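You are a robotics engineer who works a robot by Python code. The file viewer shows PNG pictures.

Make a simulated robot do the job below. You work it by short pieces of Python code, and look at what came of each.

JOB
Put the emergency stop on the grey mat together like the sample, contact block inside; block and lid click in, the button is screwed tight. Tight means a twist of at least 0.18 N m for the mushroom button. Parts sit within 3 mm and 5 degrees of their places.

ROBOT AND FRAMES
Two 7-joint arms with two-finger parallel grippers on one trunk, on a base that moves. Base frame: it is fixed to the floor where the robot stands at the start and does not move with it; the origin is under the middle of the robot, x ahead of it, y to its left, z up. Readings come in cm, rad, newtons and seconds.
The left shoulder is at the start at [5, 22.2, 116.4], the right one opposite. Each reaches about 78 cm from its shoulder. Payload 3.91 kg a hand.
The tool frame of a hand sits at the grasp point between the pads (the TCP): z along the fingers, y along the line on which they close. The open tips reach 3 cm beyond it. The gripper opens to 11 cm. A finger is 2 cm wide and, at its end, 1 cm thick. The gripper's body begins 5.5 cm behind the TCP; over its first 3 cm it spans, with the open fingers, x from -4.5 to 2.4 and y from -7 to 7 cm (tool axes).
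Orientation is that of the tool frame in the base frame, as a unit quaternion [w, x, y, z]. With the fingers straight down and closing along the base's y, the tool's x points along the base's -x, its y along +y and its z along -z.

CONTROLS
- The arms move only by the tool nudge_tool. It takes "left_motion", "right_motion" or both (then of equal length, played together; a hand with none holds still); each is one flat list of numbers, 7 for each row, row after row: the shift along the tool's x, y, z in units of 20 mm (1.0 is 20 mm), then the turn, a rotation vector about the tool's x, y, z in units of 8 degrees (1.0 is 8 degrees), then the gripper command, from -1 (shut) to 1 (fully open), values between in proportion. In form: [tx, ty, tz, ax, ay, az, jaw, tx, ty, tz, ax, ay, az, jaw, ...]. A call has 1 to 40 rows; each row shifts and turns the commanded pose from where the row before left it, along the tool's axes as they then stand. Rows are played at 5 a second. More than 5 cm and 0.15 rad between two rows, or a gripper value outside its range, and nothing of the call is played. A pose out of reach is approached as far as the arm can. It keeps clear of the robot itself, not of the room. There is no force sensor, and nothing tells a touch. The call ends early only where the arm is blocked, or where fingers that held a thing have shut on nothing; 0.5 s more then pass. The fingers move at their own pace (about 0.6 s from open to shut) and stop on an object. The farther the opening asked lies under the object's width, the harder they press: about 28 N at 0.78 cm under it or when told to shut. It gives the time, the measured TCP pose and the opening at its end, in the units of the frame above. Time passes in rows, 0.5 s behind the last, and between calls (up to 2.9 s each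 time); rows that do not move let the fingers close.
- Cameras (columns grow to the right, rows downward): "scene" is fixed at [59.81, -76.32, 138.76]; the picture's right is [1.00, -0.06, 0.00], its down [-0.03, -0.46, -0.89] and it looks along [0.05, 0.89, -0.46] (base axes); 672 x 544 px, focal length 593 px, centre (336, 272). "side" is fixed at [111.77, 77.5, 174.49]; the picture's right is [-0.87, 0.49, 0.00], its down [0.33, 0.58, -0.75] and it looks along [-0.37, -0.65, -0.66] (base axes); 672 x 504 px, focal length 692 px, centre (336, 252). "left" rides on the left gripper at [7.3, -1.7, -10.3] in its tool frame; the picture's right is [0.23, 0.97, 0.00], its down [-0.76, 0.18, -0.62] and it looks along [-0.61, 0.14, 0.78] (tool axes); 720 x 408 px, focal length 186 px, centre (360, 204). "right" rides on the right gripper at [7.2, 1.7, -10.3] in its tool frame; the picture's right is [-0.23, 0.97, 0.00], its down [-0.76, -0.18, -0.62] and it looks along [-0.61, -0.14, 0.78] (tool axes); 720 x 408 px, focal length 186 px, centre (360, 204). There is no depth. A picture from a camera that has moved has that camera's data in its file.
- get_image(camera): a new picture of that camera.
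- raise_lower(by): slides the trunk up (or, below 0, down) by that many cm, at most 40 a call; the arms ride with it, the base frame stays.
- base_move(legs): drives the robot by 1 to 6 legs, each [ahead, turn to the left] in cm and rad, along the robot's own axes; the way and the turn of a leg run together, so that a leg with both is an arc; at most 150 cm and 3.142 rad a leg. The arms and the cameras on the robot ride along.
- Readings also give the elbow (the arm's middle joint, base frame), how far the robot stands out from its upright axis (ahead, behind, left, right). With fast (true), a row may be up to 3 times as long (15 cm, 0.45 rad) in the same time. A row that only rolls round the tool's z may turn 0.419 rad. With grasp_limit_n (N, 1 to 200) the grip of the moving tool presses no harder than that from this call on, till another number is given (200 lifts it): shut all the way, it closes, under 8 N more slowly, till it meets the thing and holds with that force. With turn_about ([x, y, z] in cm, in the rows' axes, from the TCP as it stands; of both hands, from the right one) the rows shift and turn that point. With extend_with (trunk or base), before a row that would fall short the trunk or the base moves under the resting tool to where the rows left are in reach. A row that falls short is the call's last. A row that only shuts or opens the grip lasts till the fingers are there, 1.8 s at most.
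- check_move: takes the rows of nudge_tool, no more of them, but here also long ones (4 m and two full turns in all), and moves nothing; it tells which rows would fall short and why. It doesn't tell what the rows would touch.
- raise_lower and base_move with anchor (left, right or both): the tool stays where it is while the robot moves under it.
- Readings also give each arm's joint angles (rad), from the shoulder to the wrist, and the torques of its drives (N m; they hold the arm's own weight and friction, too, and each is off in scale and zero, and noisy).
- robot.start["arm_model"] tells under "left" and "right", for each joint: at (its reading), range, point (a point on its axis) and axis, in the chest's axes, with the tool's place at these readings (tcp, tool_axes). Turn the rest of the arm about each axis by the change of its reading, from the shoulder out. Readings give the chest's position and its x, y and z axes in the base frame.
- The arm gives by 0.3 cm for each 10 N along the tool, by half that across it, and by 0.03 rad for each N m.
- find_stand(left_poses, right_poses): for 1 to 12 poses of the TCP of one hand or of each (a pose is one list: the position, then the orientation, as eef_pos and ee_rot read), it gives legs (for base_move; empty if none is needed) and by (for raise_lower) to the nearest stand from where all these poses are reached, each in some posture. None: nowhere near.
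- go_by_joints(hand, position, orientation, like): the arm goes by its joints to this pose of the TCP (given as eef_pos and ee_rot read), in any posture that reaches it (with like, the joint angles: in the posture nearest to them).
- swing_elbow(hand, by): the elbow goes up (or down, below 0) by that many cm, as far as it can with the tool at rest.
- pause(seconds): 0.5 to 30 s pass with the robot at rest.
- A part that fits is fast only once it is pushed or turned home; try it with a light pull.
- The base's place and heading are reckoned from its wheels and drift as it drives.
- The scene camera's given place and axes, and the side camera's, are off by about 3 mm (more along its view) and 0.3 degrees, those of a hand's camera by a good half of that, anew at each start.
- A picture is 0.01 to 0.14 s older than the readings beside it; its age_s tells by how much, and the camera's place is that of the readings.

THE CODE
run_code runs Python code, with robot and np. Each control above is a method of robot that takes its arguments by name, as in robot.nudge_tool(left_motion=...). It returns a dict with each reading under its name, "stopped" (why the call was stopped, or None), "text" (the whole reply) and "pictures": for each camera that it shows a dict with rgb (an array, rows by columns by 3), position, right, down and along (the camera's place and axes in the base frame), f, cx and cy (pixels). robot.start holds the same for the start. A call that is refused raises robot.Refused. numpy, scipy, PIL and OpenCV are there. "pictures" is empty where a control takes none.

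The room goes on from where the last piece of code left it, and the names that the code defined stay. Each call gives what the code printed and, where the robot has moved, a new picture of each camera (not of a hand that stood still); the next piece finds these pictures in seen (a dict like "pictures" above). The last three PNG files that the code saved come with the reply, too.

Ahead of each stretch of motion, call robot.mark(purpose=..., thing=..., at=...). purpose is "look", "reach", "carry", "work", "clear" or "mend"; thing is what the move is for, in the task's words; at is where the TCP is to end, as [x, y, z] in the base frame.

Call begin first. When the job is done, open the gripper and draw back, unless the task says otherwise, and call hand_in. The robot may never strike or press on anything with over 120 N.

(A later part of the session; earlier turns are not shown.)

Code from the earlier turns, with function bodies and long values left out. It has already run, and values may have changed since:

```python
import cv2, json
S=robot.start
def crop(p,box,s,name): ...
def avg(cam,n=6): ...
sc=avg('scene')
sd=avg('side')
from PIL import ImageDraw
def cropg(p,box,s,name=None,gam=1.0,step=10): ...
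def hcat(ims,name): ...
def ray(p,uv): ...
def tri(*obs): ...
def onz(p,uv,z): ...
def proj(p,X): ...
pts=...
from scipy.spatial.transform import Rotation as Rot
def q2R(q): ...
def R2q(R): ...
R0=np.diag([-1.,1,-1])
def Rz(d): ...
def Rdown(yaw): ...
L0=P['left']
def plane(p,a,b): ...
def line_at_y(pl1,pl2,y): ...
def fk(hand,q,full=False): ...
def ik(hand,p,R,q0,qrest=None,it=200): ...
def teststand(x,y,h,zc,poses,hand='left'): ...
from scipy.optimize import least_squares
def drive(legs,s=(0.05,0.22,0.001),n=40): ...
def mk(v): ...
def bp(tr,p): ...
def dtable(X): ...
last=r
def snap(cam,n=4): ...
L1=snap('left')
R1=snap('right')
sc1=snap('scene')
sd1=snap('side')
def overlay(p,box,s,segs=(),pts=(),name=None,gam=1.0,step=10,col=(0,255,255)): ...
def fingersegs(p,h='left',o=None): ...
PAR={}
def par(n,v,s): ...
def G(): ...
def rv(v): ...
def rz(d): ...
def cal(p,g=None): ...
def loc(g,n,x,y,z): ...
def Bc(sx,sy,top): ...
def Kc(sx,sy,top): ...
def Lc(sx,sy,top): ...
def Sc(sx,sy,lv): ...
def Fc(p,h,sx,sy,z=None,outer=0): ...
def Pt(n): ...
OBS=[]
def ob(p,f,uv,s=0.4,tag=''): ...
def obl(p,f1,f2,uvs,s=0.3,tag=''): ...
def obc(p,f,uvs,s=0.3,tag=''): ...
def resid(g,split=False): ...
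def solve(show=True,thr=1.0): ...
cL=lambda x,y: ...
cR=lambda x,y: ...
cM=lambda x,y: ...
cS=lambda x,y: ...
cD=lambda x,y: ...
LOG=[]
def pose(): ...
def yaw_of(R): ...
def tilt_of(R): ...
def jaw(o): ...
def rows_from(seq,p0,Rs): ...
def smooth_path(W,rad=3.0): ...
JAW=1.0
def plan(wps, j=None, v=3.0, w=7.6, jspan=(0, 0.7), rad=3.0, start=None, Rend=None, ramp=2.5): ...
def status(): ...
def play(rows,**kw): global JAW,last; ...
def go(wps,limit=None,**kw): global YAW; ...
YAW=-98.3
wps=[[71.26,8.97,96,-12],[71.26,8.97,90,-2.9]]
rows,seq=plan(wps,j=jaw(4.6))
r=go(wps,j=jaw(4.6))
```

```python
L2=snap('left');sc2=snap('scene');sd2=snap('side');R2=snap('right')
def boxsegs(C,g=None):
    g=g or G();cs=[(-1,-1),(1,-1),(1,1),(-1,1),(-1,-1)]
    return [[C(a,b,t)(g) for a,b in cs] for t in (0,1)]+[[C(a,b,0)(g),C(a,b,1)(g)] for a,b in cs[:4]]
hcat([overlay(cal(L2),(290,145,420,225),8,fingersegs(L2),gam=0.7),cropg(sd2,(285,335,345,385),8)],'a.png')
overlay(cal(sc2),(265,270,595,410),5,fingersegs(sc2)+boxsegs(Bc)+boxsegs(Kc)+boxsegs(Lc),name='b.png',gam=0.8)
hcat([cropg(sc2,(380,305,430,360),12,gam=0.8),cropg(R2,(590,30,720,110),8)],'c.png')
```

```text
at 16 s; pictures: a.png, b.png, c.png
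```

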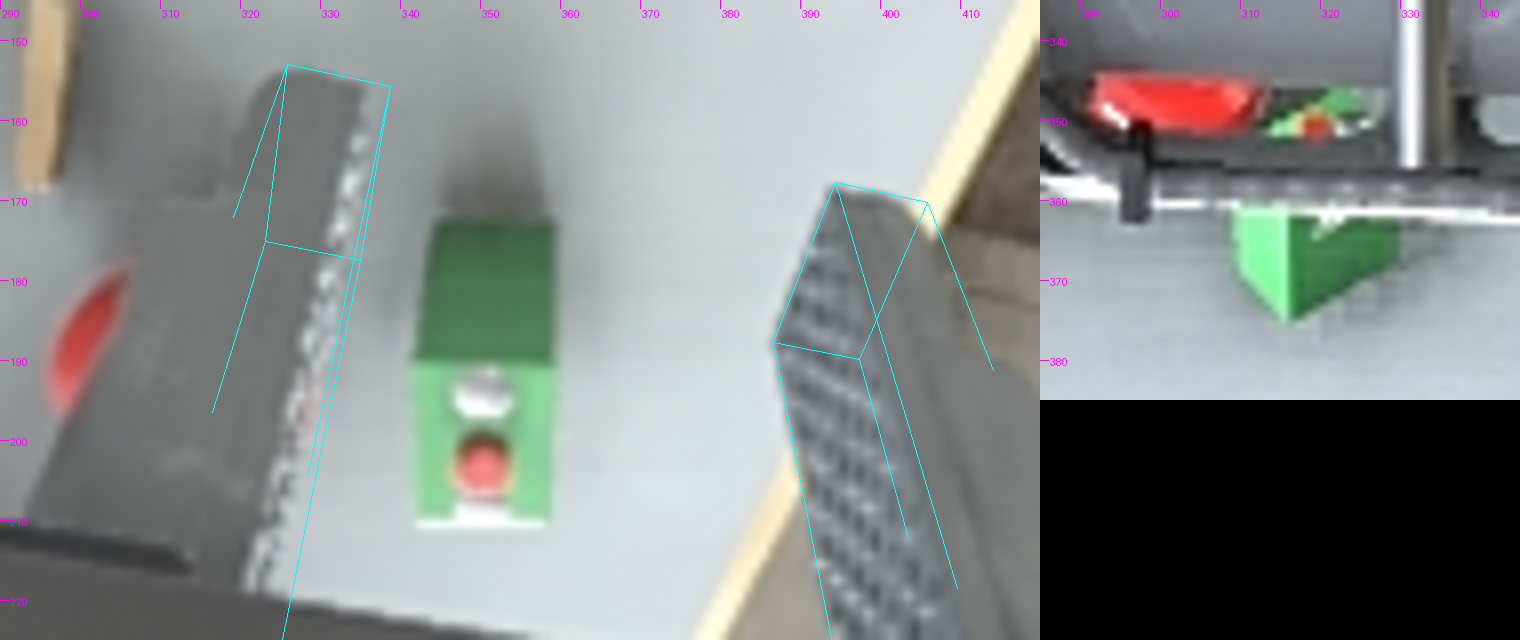

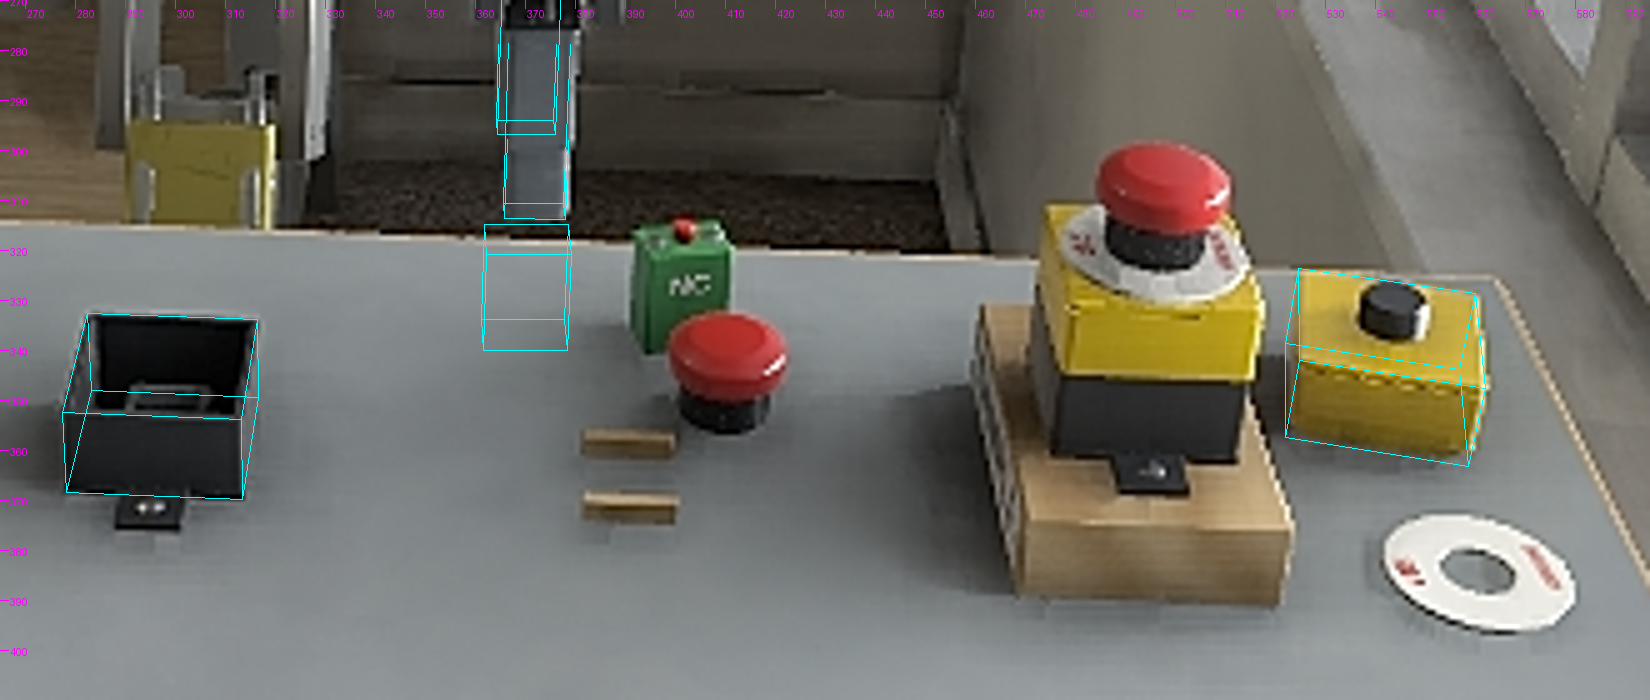

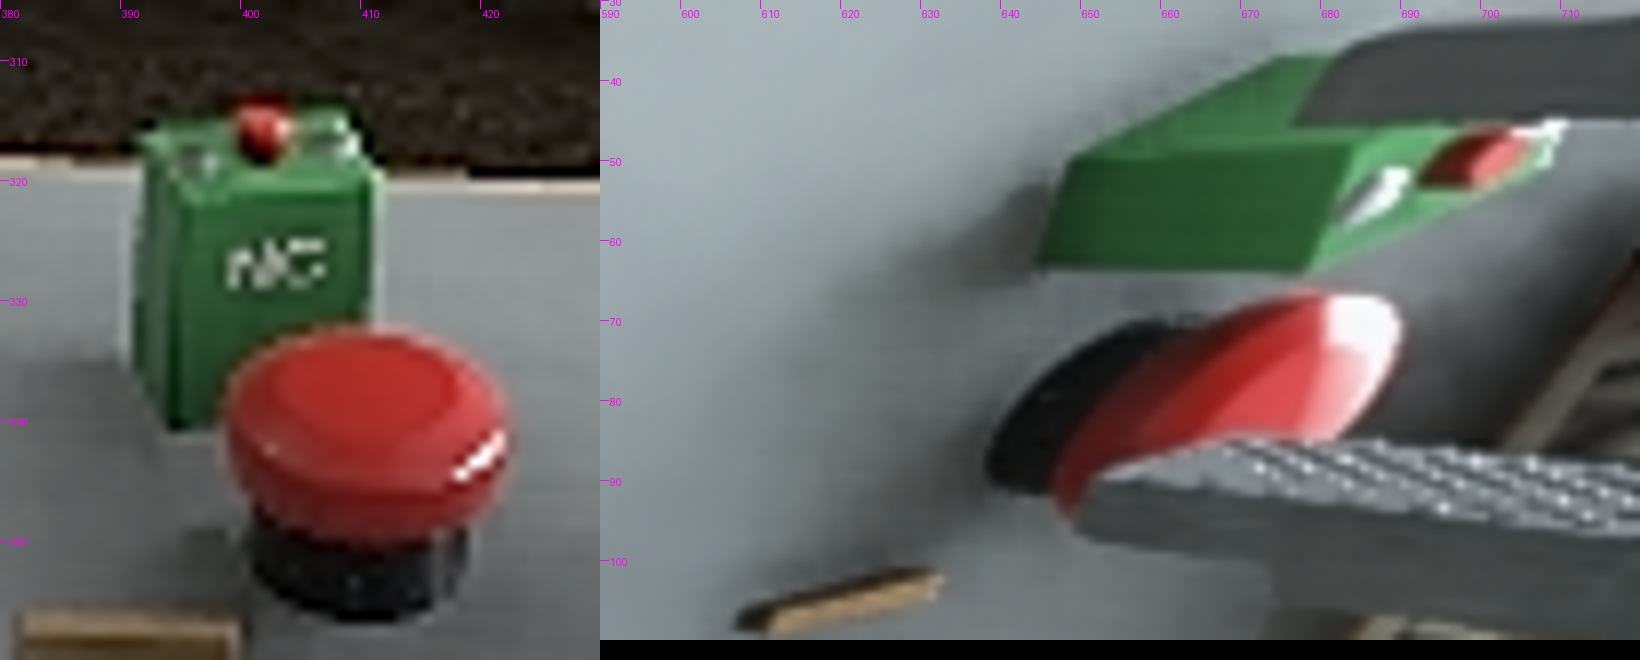

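```python
def reg(p,i):
    p['id']=i;par('n_'+i,np.zeros(6),np.array([.03,.03,.03,.08,.08,.08]))
par('blk2',[76.5,9,9],5)
def K2(sx,sy,top): return lambda g: loc(g,'blk2',sx*g['blkdim'][0],sy*g['blkdim'][1],top*g['blkdim'][2])
c2=lambda x,y:(290+x/8,145+y/8)
for f,uv in [(K2(-1,-1,0),c2(434,218)),(K2(-1,1,0),c2(557,222)),(K2(-1,1,1),c2(558,367)),(K2(-1,-1,1),c2(411,361)),(K2(1,-1,1),c2(414,526)),(K2(1,1,1),c2(552,528))]: ob(L2,f,uv,0.3,'k2')
c3=lambda x,y:(380+x/12,305+y/12)
for f,uv in [(K2(-1,-1,0),c3(167,435)),(K2(-1,-1,1),c3(180,203)),(K2(-1,1,1),c3(138,132)),(K2(1,1,1),c3(342,106)),(K2(1,-1,1),c3(380,180))]: ob(sc,f,uv,0.4,'k2')
ob(sd,K2(1,1,0),(285+(1290-1040)/8,335+324/8))
c4=lambda x,y:(590+(x-600)/8,30+y/8)
for f,uv in [(K2(-1,-1,0),c4(1035,268)),(K2(-1,1,0),c4(1072,158)),(K2(1,1,0),c4(1280,57)),(K2(-1,-1,1),c4(1308,274)),(K2(-1,1,1),c4(1356,145))]: ob(R1,f,uv,0.5,'k2')
par('o2',0,0.08)
def Fo(p,h,sx,sy,on,z=None,outer=0): return lambda g: Fc(p,h,sx,sy,z,outer+g[on][0]/2)(g)
ob(L2,Fo(L2,'left',1,-1,'o2'),c2(368,82),0.5,'f');ob(L2,Fo(L2,'left',1,1,'o2'),c2(833,183),0.4,'f');ob(L2,Fo(L2,'left',-1,1,'o2'),c2(771,342),0.4,'f')
obl(L2,Fo(L2,'left',-1,-1,'o2'),Fo(L2,'left',-1,-1,'o2',-2),c2(272,592),0.6,'fl');obl(L2,Fo(L2,'left',-1,1,'o2'),Fo(L2,'left',-1,1,'o2',-2),c2(830,638),0.6,'fl')
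PAR['fing'][2][1]=0.15
# button
par('btn',[77.5,4.4,0],np.array([5,5,0.01]));par('btndim',[2.0,2.0,1.45,3.0,1.35],0.4)
def Cb(ri,zi): return lambda g:(loc(g,'btn',0,0,0 if zi is None else g['btndim'][zi]),g['btndim'][ri])
obc(L1,Cb(0,1),[cL(1370,437),cL(1446,520),cL(1400,618),cL(1290,661),cL(1205,590),cL(1260,480)],0.5,'btn')
obc(sc,Cb(2,None),[c3(256,582),c3(300,612),c3(365,623),c3(430,610),c3(465,580)],0.4,'btn')
obc(sc,Cb(0,1),[c3(222,425),c3(510,440)],0.4,'btn')
obc(sd,Cb(2,None),[(280+(x-720)/9,305+y/9) for x,y in [(858,470),(920,492),(985,468)]],0.4,'btn')
obc(sd,Cb(0,1),[(280+(x-720)/9,305+y/9) for x,y in [(813,370),(1022,355)]],0.4,'btn')
obc(R1,Cb(2,None),[c4(985,465),c4(1020,405),c4(1090,345)],0.5,'btn')
ob(sc,lambda g:loc(g,'btn',0,0,g['btndim'][3]),c3(366,384));ob(sd,lambda g:loc(g,'btn',0,0,g['btndim'][3]),pts['btn top'][1]);ob(L1,lambda g:loc(g,'btn',0,0,g['btndim'][3]),cL(1342,566),0.6)
solve()
g=G();print('button in block axes',rz(g['blk2'][2]).T[:2,:2]@(g['btn'][:2]-g['blk2'][:2]))
```

```text
t_scene [-0.014  0.288  0.154] +- [0.277 0.237 0.426]
r_scene [-0.137  0.129 -0.067] +- [0.142 0.165 0.115]
f_scene [0.] +- [0.002]
t_side [ 0.012  0.093 -0.108] +- [0.278 0.258 0.436]
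r_side [ 0.151  0.092 -0.232] +- [0.141 0.148 0.166]
f_side [0.] +- [0.002]
t_left [-0.135  0.024 -0.362] +- [0.028 0.039 0.093]
r_left [-0.182 -0.29   0.116] +- [0.103 0.094 0.082]
f_left [-0.] +- [0.002]
t_right [0.1   0.133 0.007] +- [0.117 0.116 0.152]
r_right [-0.062  0.003 -0.076] +- [0.14  0.143 0.118]
f_right [-0.] +- [0.002]
drift [ 0.434 -0.927  0.26 ] +- [0.323 0.4   0.224]
mat [80.147] +- [0.099]
base [58.765  3.116 -6.537] +- [0.032 0.037 0.271]
basedim [2.846 3.15 ] +- [0.012 0.04 ]
blk [71.288  8.883 -2.904] +- [0.048 0.031 0.565]
blkdim [1.443 0.974 3.939] +- [0.012 0.011 0.028]
lid [ 99.554   3.366 -18.67 ] +- [0.127 0.076 0.342]
liddim [2.886 3.093 1.1   0.95 ] +- [0.018 0.055 0.3   0.3  ]
smp [89.646 -0.576 -6.467] +- [0.094 0.064 0.322]
smpdim [2.986 5.993 8.688] +- [0.056 0.057 0.06 ]
fing [1.    0.042 3.004] +- [0.014 0.03  0.039]
blk2 [76.621  8.61   7.928] +- [0.057 0.021 0.462]
o2 [0.031] +- [0.048]
btn [77.538  4.208  0.   ] +- [0.064 0.047 0.01 ]
btndim [2.074 2.399 1.541 2.934 1.35 ] +- [0.029 0.089 0.032 0.065 0.4  ]
  res right None  [509.286 154.714] [ 1.674 -0.021]
  res left None fl [439.5 238.3] [-1.065]
  res left None f [336.   155.25] [1.586 0.348]
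  res left None fl [324. 219.] [1.06]
cost 178.1 n 243
button in block axes [ 0.302 -4.487]
at 16 s; pictures: none, as the robot has not moved
```

```python
robot.mark(purpose="reach",thing="contact block",at=[76.62,8.61,85.8])
r=go([[76.4,8.6,89.2,7.9],[76.62,8.61,87.6,7.9]],j=jaw(2.75),v=1.8,rad=2)
L3=snap('left');sc3=snap('scene')
hcat([overlay(cal(L3),(305,105,415,215),8,fingersegs(L3)+boxsegs(K2),gam=0.7),overlay(cal(sc3),(375,290,430,360),10,fingersegs(sc3)+boxsegs(K2),gam=0.7)],'a.png')
```

```text
{"left joints allow a turn about the tool's z of": [2.443, -3.491]}
t 17.2 p [76.84  8.32 87.6 ] yaw 7.91 tilt [-0.122  0.106] open 2.79 stop None 
  q [1.529, 1.347, -1.88, 2.086, -1.752, 1.271, -0.518] tau [6.32, -0.43, 4.95, 0.4, -0.12, -0.21, -0.15] elbow [97.31, 26.66, 115.39] chest [48.94, 47.48, 116.29]
at 17 s; pictures: scene, left, side, a.png
```

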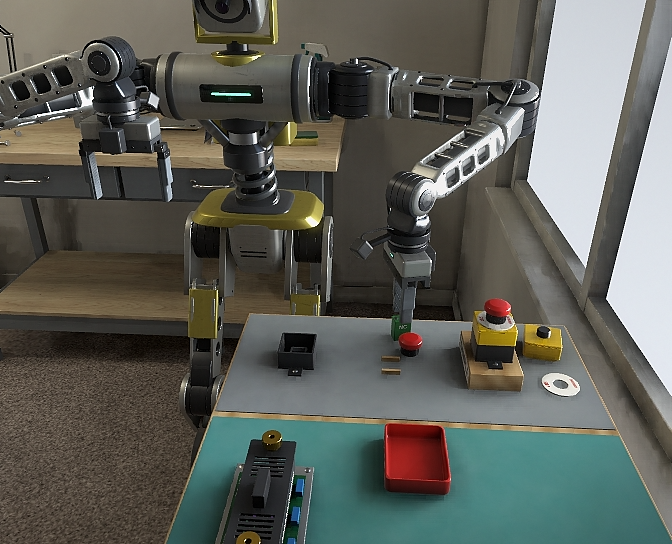

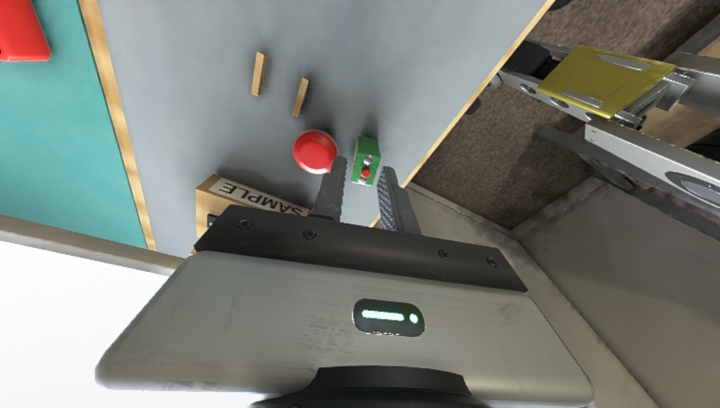

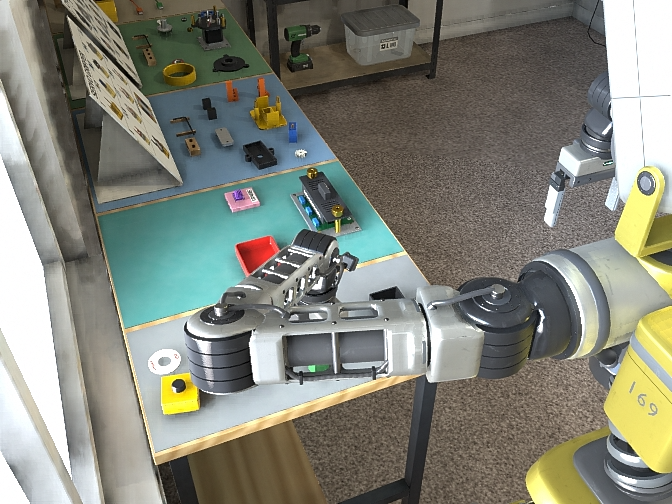

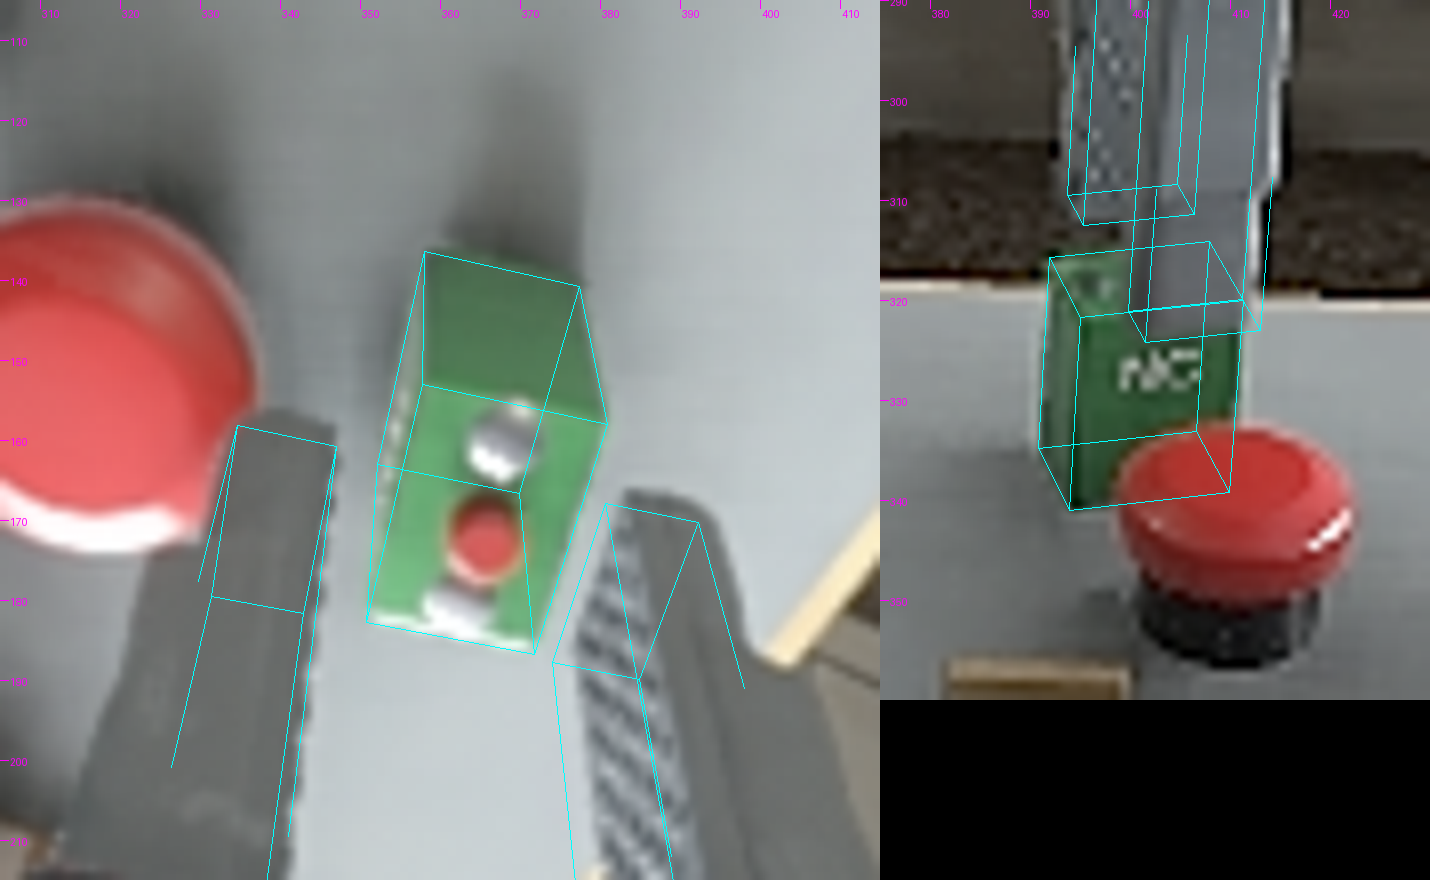

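```python
L0['left_p']=np.array(S['left_eef_pos']);L0['left_R']=q2R(S['left_ee_rot'])
for p in (L0,L1,L2,L3):
    A=np.array([p['right'],p['down'],p['along']]).T
    print(p['left_R'].T@(p['position']-p['left_p']),(p['left_R'].T@A).T.ravel())
print(r['pictures'].keys())
for k,p in r['pictures'].items(): print(k,p['position'],p['age_s'])
print(seen['left']['position'],L3['position'])
for i in range(3):
    rr=robot.get_image(camera='left');print(rr.keys(),rr['pictures']['left']['position'],rr['pictures']['left']['along'])
rr=robot.check_move(left_motion=[0,0,0,0,0,0,JAW]);print(rr)
```

```text
[  7.183  -1.636 -10.43 ] [ 0.227  0.974  0.    -0.762  0.178 -0.623 -0.607  0.141  0.782]
[  7.208  -1.669 -10.351] [ 0.228  0.974  0.001 -0.761  0.179 -0.624 -0.608  0.142  0.781]
[  7.237  -1.809 -10.332] [ 0.229  0.974 -0.    -0.759  0.178 -0.626 -0.609  0.143  0.78 ]
[  7.484  -1.677 -10.45 ] [ 0.228  0.974 -0.002 -0.762  0.178 -0.622 -0.605  0.143  0.783]
dict_keys([])
[69.68  5.61 98.06] [69.68  5.61 98.06]
dict_keys(['stopped', 'text', 'taken', 'pictures']) [69.68  5.61 98.06] [ 0.578  0.227 -0.784]
dict_keys(['stopped', 'text', 'taken', 'pictures']) [69.68  5.61 98.06] [ 0.578  0.227 -0.784]
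dict_keys(['stopped', 'text', 'taken', 'pictures']) [69.68  5.61 98.06] [ 0.578  0.227 -0.784]
{'stopped': None, 'text': 'every row is in reach', 'every row is in reach': '', 'pictures': {}}
at 17 s; pictures: scene, side
```

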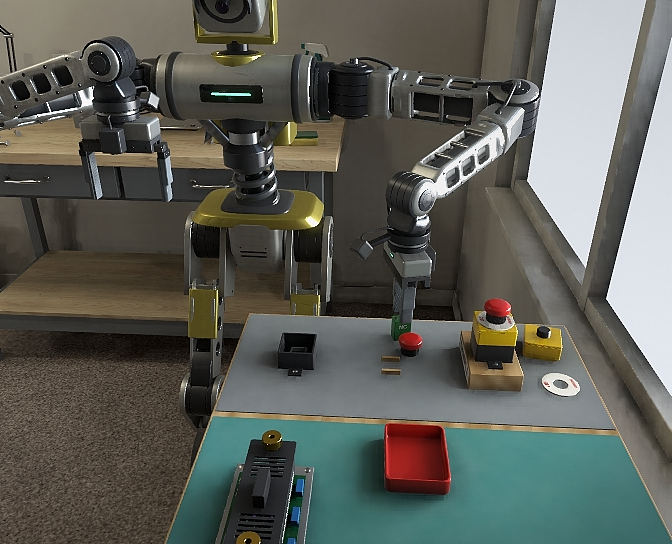

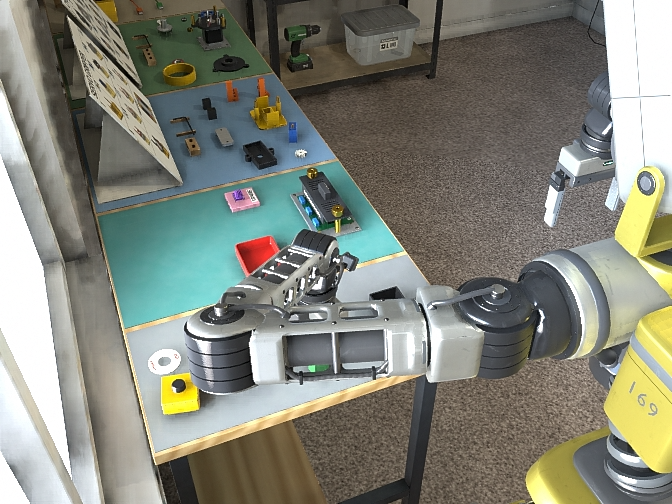

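```python
from scipy.ndimage import map_coordinates, gaussian_filter
def ortho(A):
    u,s,vt=np.linalg.svd(A);return u@vt
TC={'left':(np.array([7.28,-1.70,-10.33]),ortho(np.array([[0.228,0.9737,0],[-0.7614,0.1783,-0.6232],[-0.6068,0.1421,0.782]]).T)),
    'right':(np.array([7.24,1.70,-10.33]),ortho(np.array([[-0.228,0.9737,0],[-0.7614,-0.1783,-0.6232],[-0.6068,-0.1421,0.782]]).T))}
def tool_from(p,h='left'):
    A=ortho(np.array([p['right'],p['down'],p['along']]).T);R=A@TC[h][1].T;return np.array(p['position'])-R@TC[h][0],R
for p,others in ((L0,[]),(L1,[sc1,sd1,R1]),(L2,[sc2,sd2,R2]),(L3,[sc3])):
    t,R=tool_from(p);print(t,p['left_p'],round(yaw_of(R),2),tilt_of(R))
    for q in [p]+others: q['left_p'],q['left_R']=t,R
L1['right_p'],L1['right_R']=tool_from(R1,'right');print(tool_from(R1,'right')[0],tool_from(R2,'right')[0])
for lg in LOG:
    t,R=fk('left',lg['left_joint angles']);A=np.array(lg['chest axes']).T;print('fk',A@t+lg['chest position'])
def pose(): return tool_from(robot.get_image(camera='left')['pictures']['left'])
_snap=snap
def snap(cam,n=4):
    p=_snap(cam,n);p['left_p'],p['left_R']=pose();return p
def edgepts(p,uv,nrm,w=1.8,minc=6,ch=None):
    im=np.asarray(p['rgb'],float);out=[]
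    for u,n in zip(uv,nrm):
        s=np.arange(-w-1,w+1.01,0.1);t=np.array([-n[1],n[0]]);prof=0
        for o in (-0.7,0,0.7):
            X=u+np.outer(s,n)+o*t-0.5
            prof=prof+np.stack([map_coordinates(p.setdefault('_sp%d'%c,None) if p.get('_sp%d'%c) is not None else _spl(p,c),[X[:,1],X[:,0]],order=3,prefilter=False) for c in range(3)],1)/3
        gr=np.linalg.norm(prof[10:]-prof[:-10],axis=1);sm=s[5:-5];i=np.argmax(gr*(np.abs(sm)<=w))
        if gr[i]<minc or abs(sm[i])>=w-0.05: continue
        out.append(u+sm[i]*n)
    return np.array(out)
from scipy.ndimage import spline_filter
def _spl(p,c):
    p['_sp%d'%c]=spline_filter(np.asarray(p['rgb'],float)[:,:,c]);return p['_sp%d'%c]
def lineedge(p,f1,f2,t0=0.15,t1=0.85,n=5,**kw):
    g=G();q=cal(p);a=proj(q,f1(g));b=proj(q,f2(g));t=(b-a)/np.linalg.norm(b-a)
    uv=a+np.outer(np.linspace(t0,t1,n),b-a);return edgepts(p,uv,[np.array([-t[1],t[0]])]*n,**kw)
def addline(p,f1,f2,s=0.35,tag='',**kw):
    e=lineedge(p,f1,f2,**kw)
    if len(e): obl(p,f1,f2,e,s,tag)
def showobs(p,box,s,segs=(),gam=0.7):
    im=overlay(cal(p),box,s,segs,gam=gam);d=ImageDraw.Draw(im)
    for o in OBS:
        if o[1] is p:
            for u,v in (np.atleast_2d(o[3])-box[:2])*s: d.ellipse([u-2,v-2,u+2,v+2],fill=(255,0,255))
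    return im
OBS[:]=[o for o in OBS if not(o[1] in [] ) and not (o[1] is L2 and o[5] in('f','fl')) and not (o[1] is L1 and o[5] in ('f','fl'))]
PAR['t_left'][0][:]=[-0.19,0.03,-0.25];PAR['r_left'][0][:]=[-0.08,-0.14,0.03];PAR['o2'][0][:]=0.1
par('o1',0,0.08);par('o3',0,0.08)
def addfingers(p,on,w=2.2):
    F=lambda sx,sy,z=None,outer=0:Fo(p,'left',sx,sy,on,z,outer)
    for sy in (-1,1):
        addline(p,F(1,sy),F(-1,sy),tag='f',w=w,n=4);addline(p,F(-1,sy),F(-1,sy,-1.5),tag='f',w=w,n=4,s=0.5)
        addline(p,F(1,sy),F(1,sy,None,0.7),tag='f',w=w,n=3,t0=0.25)
for p,on in ((L1,'o1'),(L2,'o2'),(L3,'o3')): addfingers(p,on)
for p in (L2,L3):
    for a,b in [((-1,-1,0),(-1,1,0)),((-1,1,0),(-1,1,1)),((-1,1,1),(1,1,1)),((-1,-1,1),(-1,1,1))]: addline(p,K2(*a),K2(*b),tag='k2e')
addline(L3,K2(-1,-1,0),K2(1,-1,0),tag='k2e')
for p,i in ((L1,'L1'),(L2,'L2'),(L3,'L3')): p['id']=i;par('n_'+i,np.zeros(6),np.array([.015,.015,.015,.03,.03,.03]))
solve(thr=0.7)
hcat([showobs(L3,(305,105,415,215),7,fingersegs(L3)+boxsegs(K2)),showobs(L2,(305,125,415,235),7,fingersegs(L2)+boxsegs(K2))],'a.png')
hcat([showobs(L1,(240,135,310,215),8,fingersegs(L1)),showobs(L1,(410,165,480,245),8,fingersegs(L1))],'b.png')
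```

```text
[ 37.489  15.234 105.55 ] [ 37.39  15.18 105.45] 0.05 [ 0.001 -0.013]
[ 58.471   8.065 105.538] [ 58.46   8.15 105.51] -98.25 [0.015 0.019]
[71.328  8.982 89.946] [71.26  9.08 89.92] -2.95 [ 0.056 -0.061]
[76.614  8.33  87.71 ] [76.84  8.32 87.6 ] 7.93 [-0.23   0.175]
[ 31.8    17.811 106.024] [ 31.79   17.819 106.025]
fk [71.278  9.145 89.832]
fk [76.65   8.572 87.517]
t_scene [-0.028  0.284  0.18 ] +- [0.277 0.236 0.391]
r_scene [-0.12   0.187 -0.141] +- [0.14  0.164 0.114]
f_scene [0.] +- [0.002]
t_side [-0.002  0.064 -0.198] +- [0.278 0.258 0.387]
r_side [ 0.131  0.058 -0.282] +- [0.141 0.147 0.164]
f_side [-0.] +- [0.002]
t_left [-0.2    0.129 -0.329] +- [0.024 0.037 0.084]
r_left [-0.074 -0.155  0.069] +- [0.099 0.084 0.066]
f_left [-0.] +- [0.002]
t_right [ 0.071  0.176 -0.016] +- [0.108 0.116 0.149]
r_right [-0.077  0.055 -0.096] +- [0.139 0.142 0.116]
f_right [-0.] +- [0.002]
drift [ 0.354 -0.961  0.274] +- [0.322 0.4   0.213]
mat [80.176] +- [0.08]
base [58.782  3.089 -6.457] +- [0.031 0.036 0.266]
basedim [2.846 3.152] +- [0.01  0.039]
blk [71.303  8.877 -2.904] +- [0.034 0.03  0.565]
blkdim [1.443 0.958 3.947] +- [0.011 0.008 0.024]
lid [ 99.591   3.408 -18.601] +- [0.086 0.06  0.336]
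liddim [2.888 3.115 1.1   0.95 ] +- [0.017 0.052 0.3   0.3  ]
smp [89.673 -0.559 -6.436] +- [0.064 0.049 0.316]
smpdim [2.999 6.004 8.699] +- [0.054 0.053 0.053]
fing [0.97  0.071 3.01 ] +- [0.012 0.025 0.039]
blk2 [76.658  8.613  7.881] +- [0.032 0.016 0.352]
o2 [0.104] +- [0.046]
btn [77.563  4.209  0.   ] +- [0.046 0.042 0.01 ]
btndim [2.073 2.388 1.533 2.942 1.35 ] +- [0.028 0.089 0.031 0.064 0.4  ]
o1 [-0.05] +- [0.05]
o3 [-0.084] +- [0.047]
n_L1 [-0.005  0.002  0.002 -0.005 -0.     0.005] +- [0.012 0.013 0.014 0.028 0.028 0.029]
n_L2 [-0.004  0.018 -0.003  0.009  0.018  0.001] +- [0.012 0.011 0.014 0.028 0.028 0.029]
n_L3 [ 0.009 -0.013  0.002 -0.009 -0.017 -0.01 ] +- [0.012 0.012 0.014 0.028 0.028 0.029]
  res scene None lid top -x-y [523.833 341.667] [1.022 0.405]
  res side None blk top +x+y [342.222 348.333] [-0.701  0.957]
  res left L1  [379.9 133.2] [ 0.361 -1.277]
  res right None  [509.286 154.714] [ 1.691 -0.001]
  res scene None f [328.5   225.875] [-1.059 -0.062]
  res side None  [316.25 375.5 ] [-1.126  0.1  ]
  res left L1 f [431.782 178.984] [ 2.806 -0.293  0.907]
  res left L2 f [334.977 159.416] [-0.123  0.49   0.904  1.418]
  res left L2 f [329.117 182.952] [ 1.517 -0.217 -0.351 -0.384]
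  res left L3 f [344.543 185.887] [-1.375]
  res left L3 k2e [358.056 140.459] [-0.381 -1.286  0.61  -0.095]
cost 279.3 n 330
at 17 s; pictures: a.png, b.png
```

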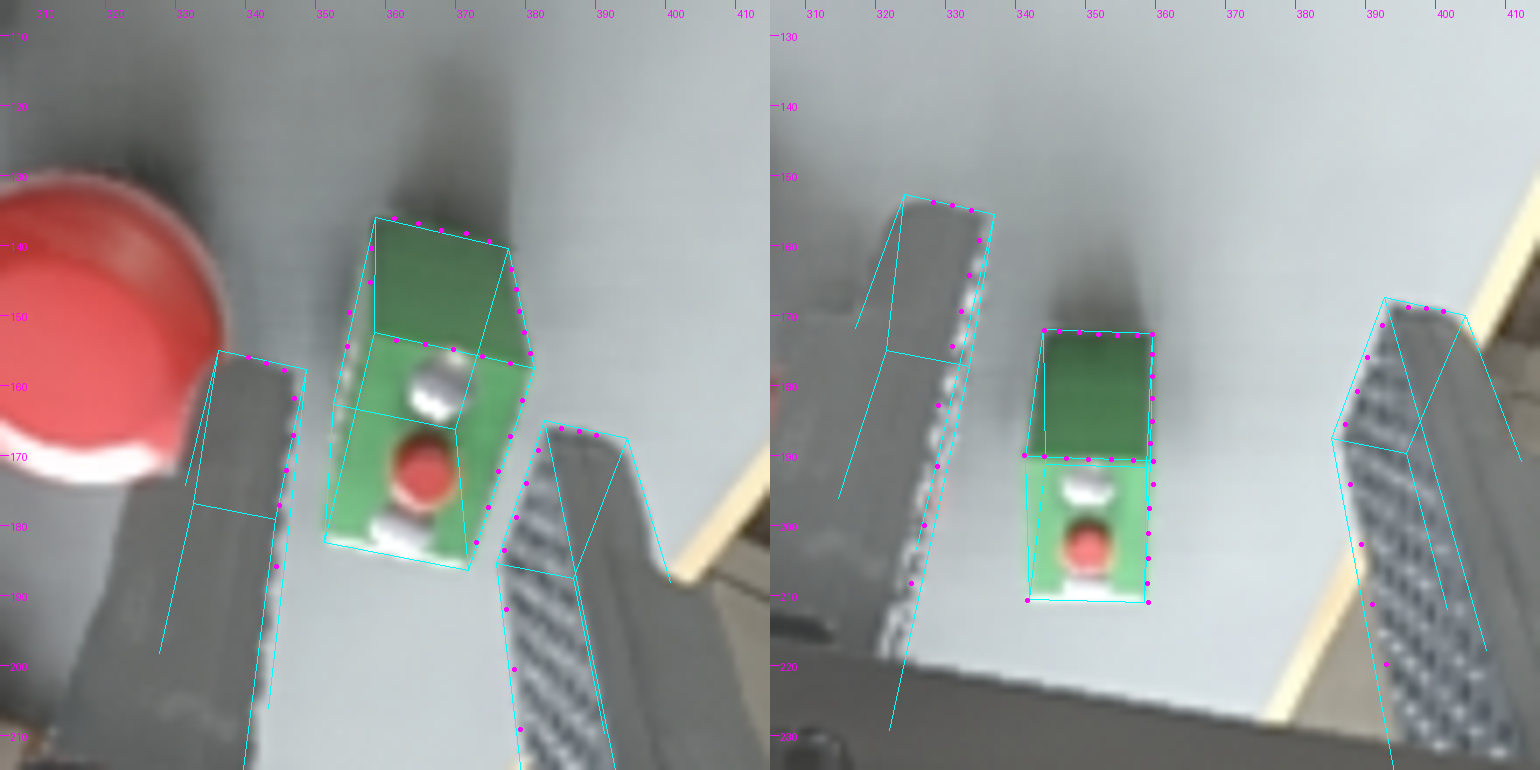

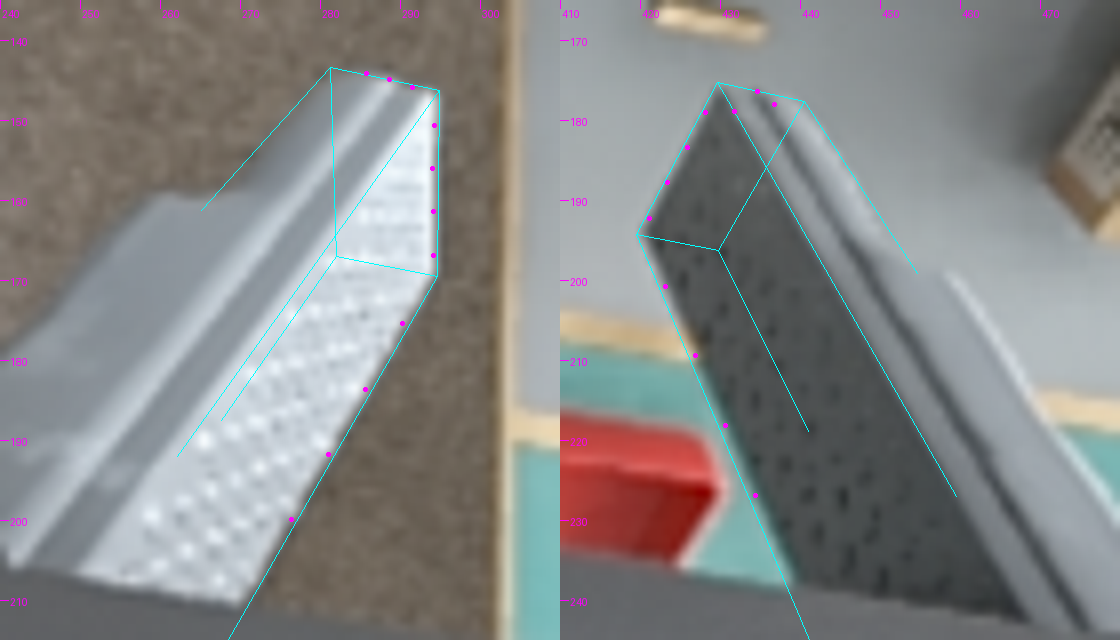

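```python
r=go([[76.66,8.61,87.2,7.9],[76.66,8.61,85.8,7.9]],v=0.7,rad=0.4,ramp=1.5)
L4=snap('left')
overlay(cal(L4),(305,115,415,225),8,fingersegs(L4)+boxsegs(K2),gam=0.7,name='a.png')
```

```text
{"left joints allow a turn about the tool's z of": [2.443, -3.491]}
t 18.4 p [76.771  8.568 85.661] yaw 7.87 tilt [0.238 0.037] open 2.79 stop None 
  q [1.484, 1.328, -1.902, 2.07, -1.801, 1.223, -0.499] tau [6.19, -0.2, 4.77, 0.49, -0.17, -0.29, -0.16] elbow [97.03, 26.28, 115.01] chest [48.94, 47.48, 116.29]
at 18 s; pictures: scene, left, side, a.png
```

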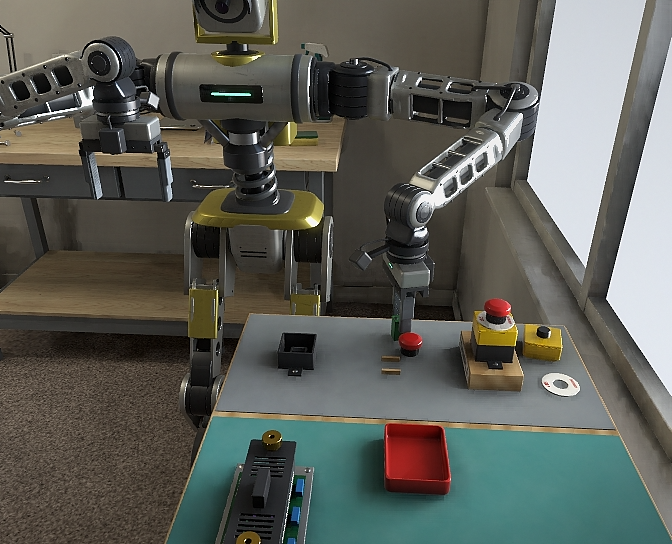

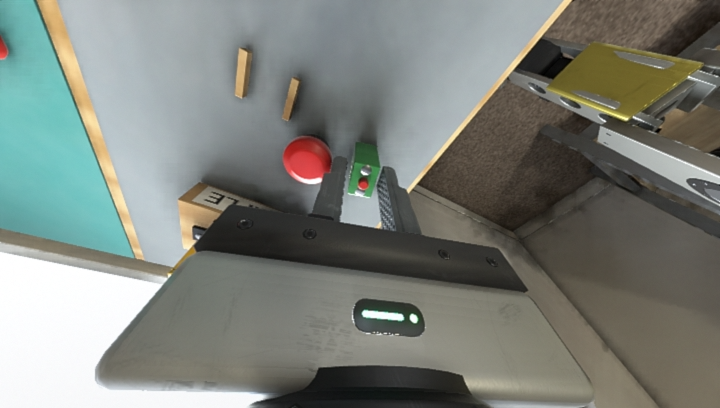

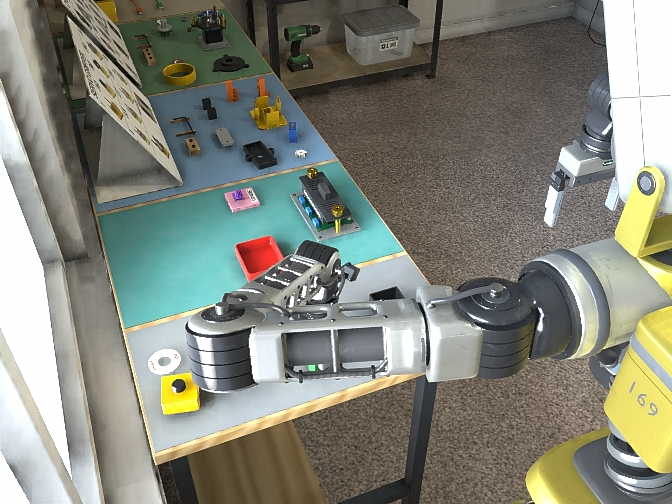

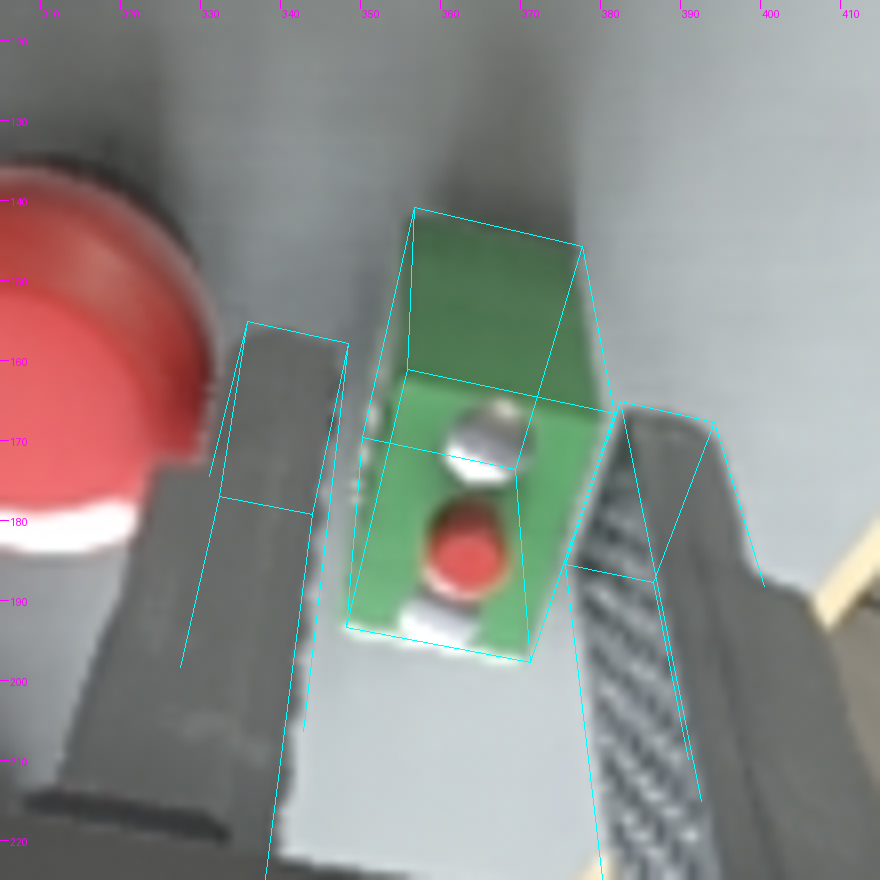

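```python
r=play([0,0,0,0,0,0,-1])
L5=snap('left')
assert 1.4<last['left_opening']<2.1
robot.mark(purpose="carry",thing="contact block",at=[58.78,3.09,86.0])
p,_=pose()
r=go([[p[0],p[1],92,12],[58.78,3.12,92.5,80],[58.78,3.12,89.4,83.5]],rad=3)
L6=snap('left');sc6=snap('scene')
hcat([overlay(cal(L5),(325,125,405,215),8,fingersegs(L5)+boxsegs(K2),gam=0.7),overlay(cal(L6),(315,85,420,215),8,boxsegs(Bc),gam=0.6)],'a.png')
overlay(cal(sc6),(265,290,330,385),10,boxsegs(Bc)+fingersegs(sc6),gam=0.6,name='b.png')
```

```text
{"left joints allow a turn about the tool's z of": [2.443, -3.491]}
t 18.9 p [76.759  8.571 85.65 ] yaw 7.88 tilt [0.228 0.051] open 1.87 stop None 
  q [1.484, 1.328, -1.902, 2.07, -1.801, 1.223, -0.499] tau [6.12, 0.82, 5.3, 1.16, -0.16, -0.13, -0.07] elbow [97.03, 26.28, 115.01] chest [48.94, 47.47, 116.29]
{"left joints allow a turn about the tool's z of": [4.189, -1.745]}
t 22.1 p [58.572  3.141 89.481] yaw 83.06 tilt [-0.222 -0.173] open 1.87 stop None 
  q [1.52, 0.73, -1.772, 1.848, -1.676, 1.353, 1.162] tau [10.63, 0.65, 5.56, 0.04, -0.18, -0.19, -0.2] elbow [84.92, 13.39, 114.8] chest [48.93, 47.47, 116.23]
at 22 s; pictures: scene, left, side, a.png, b.png
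```

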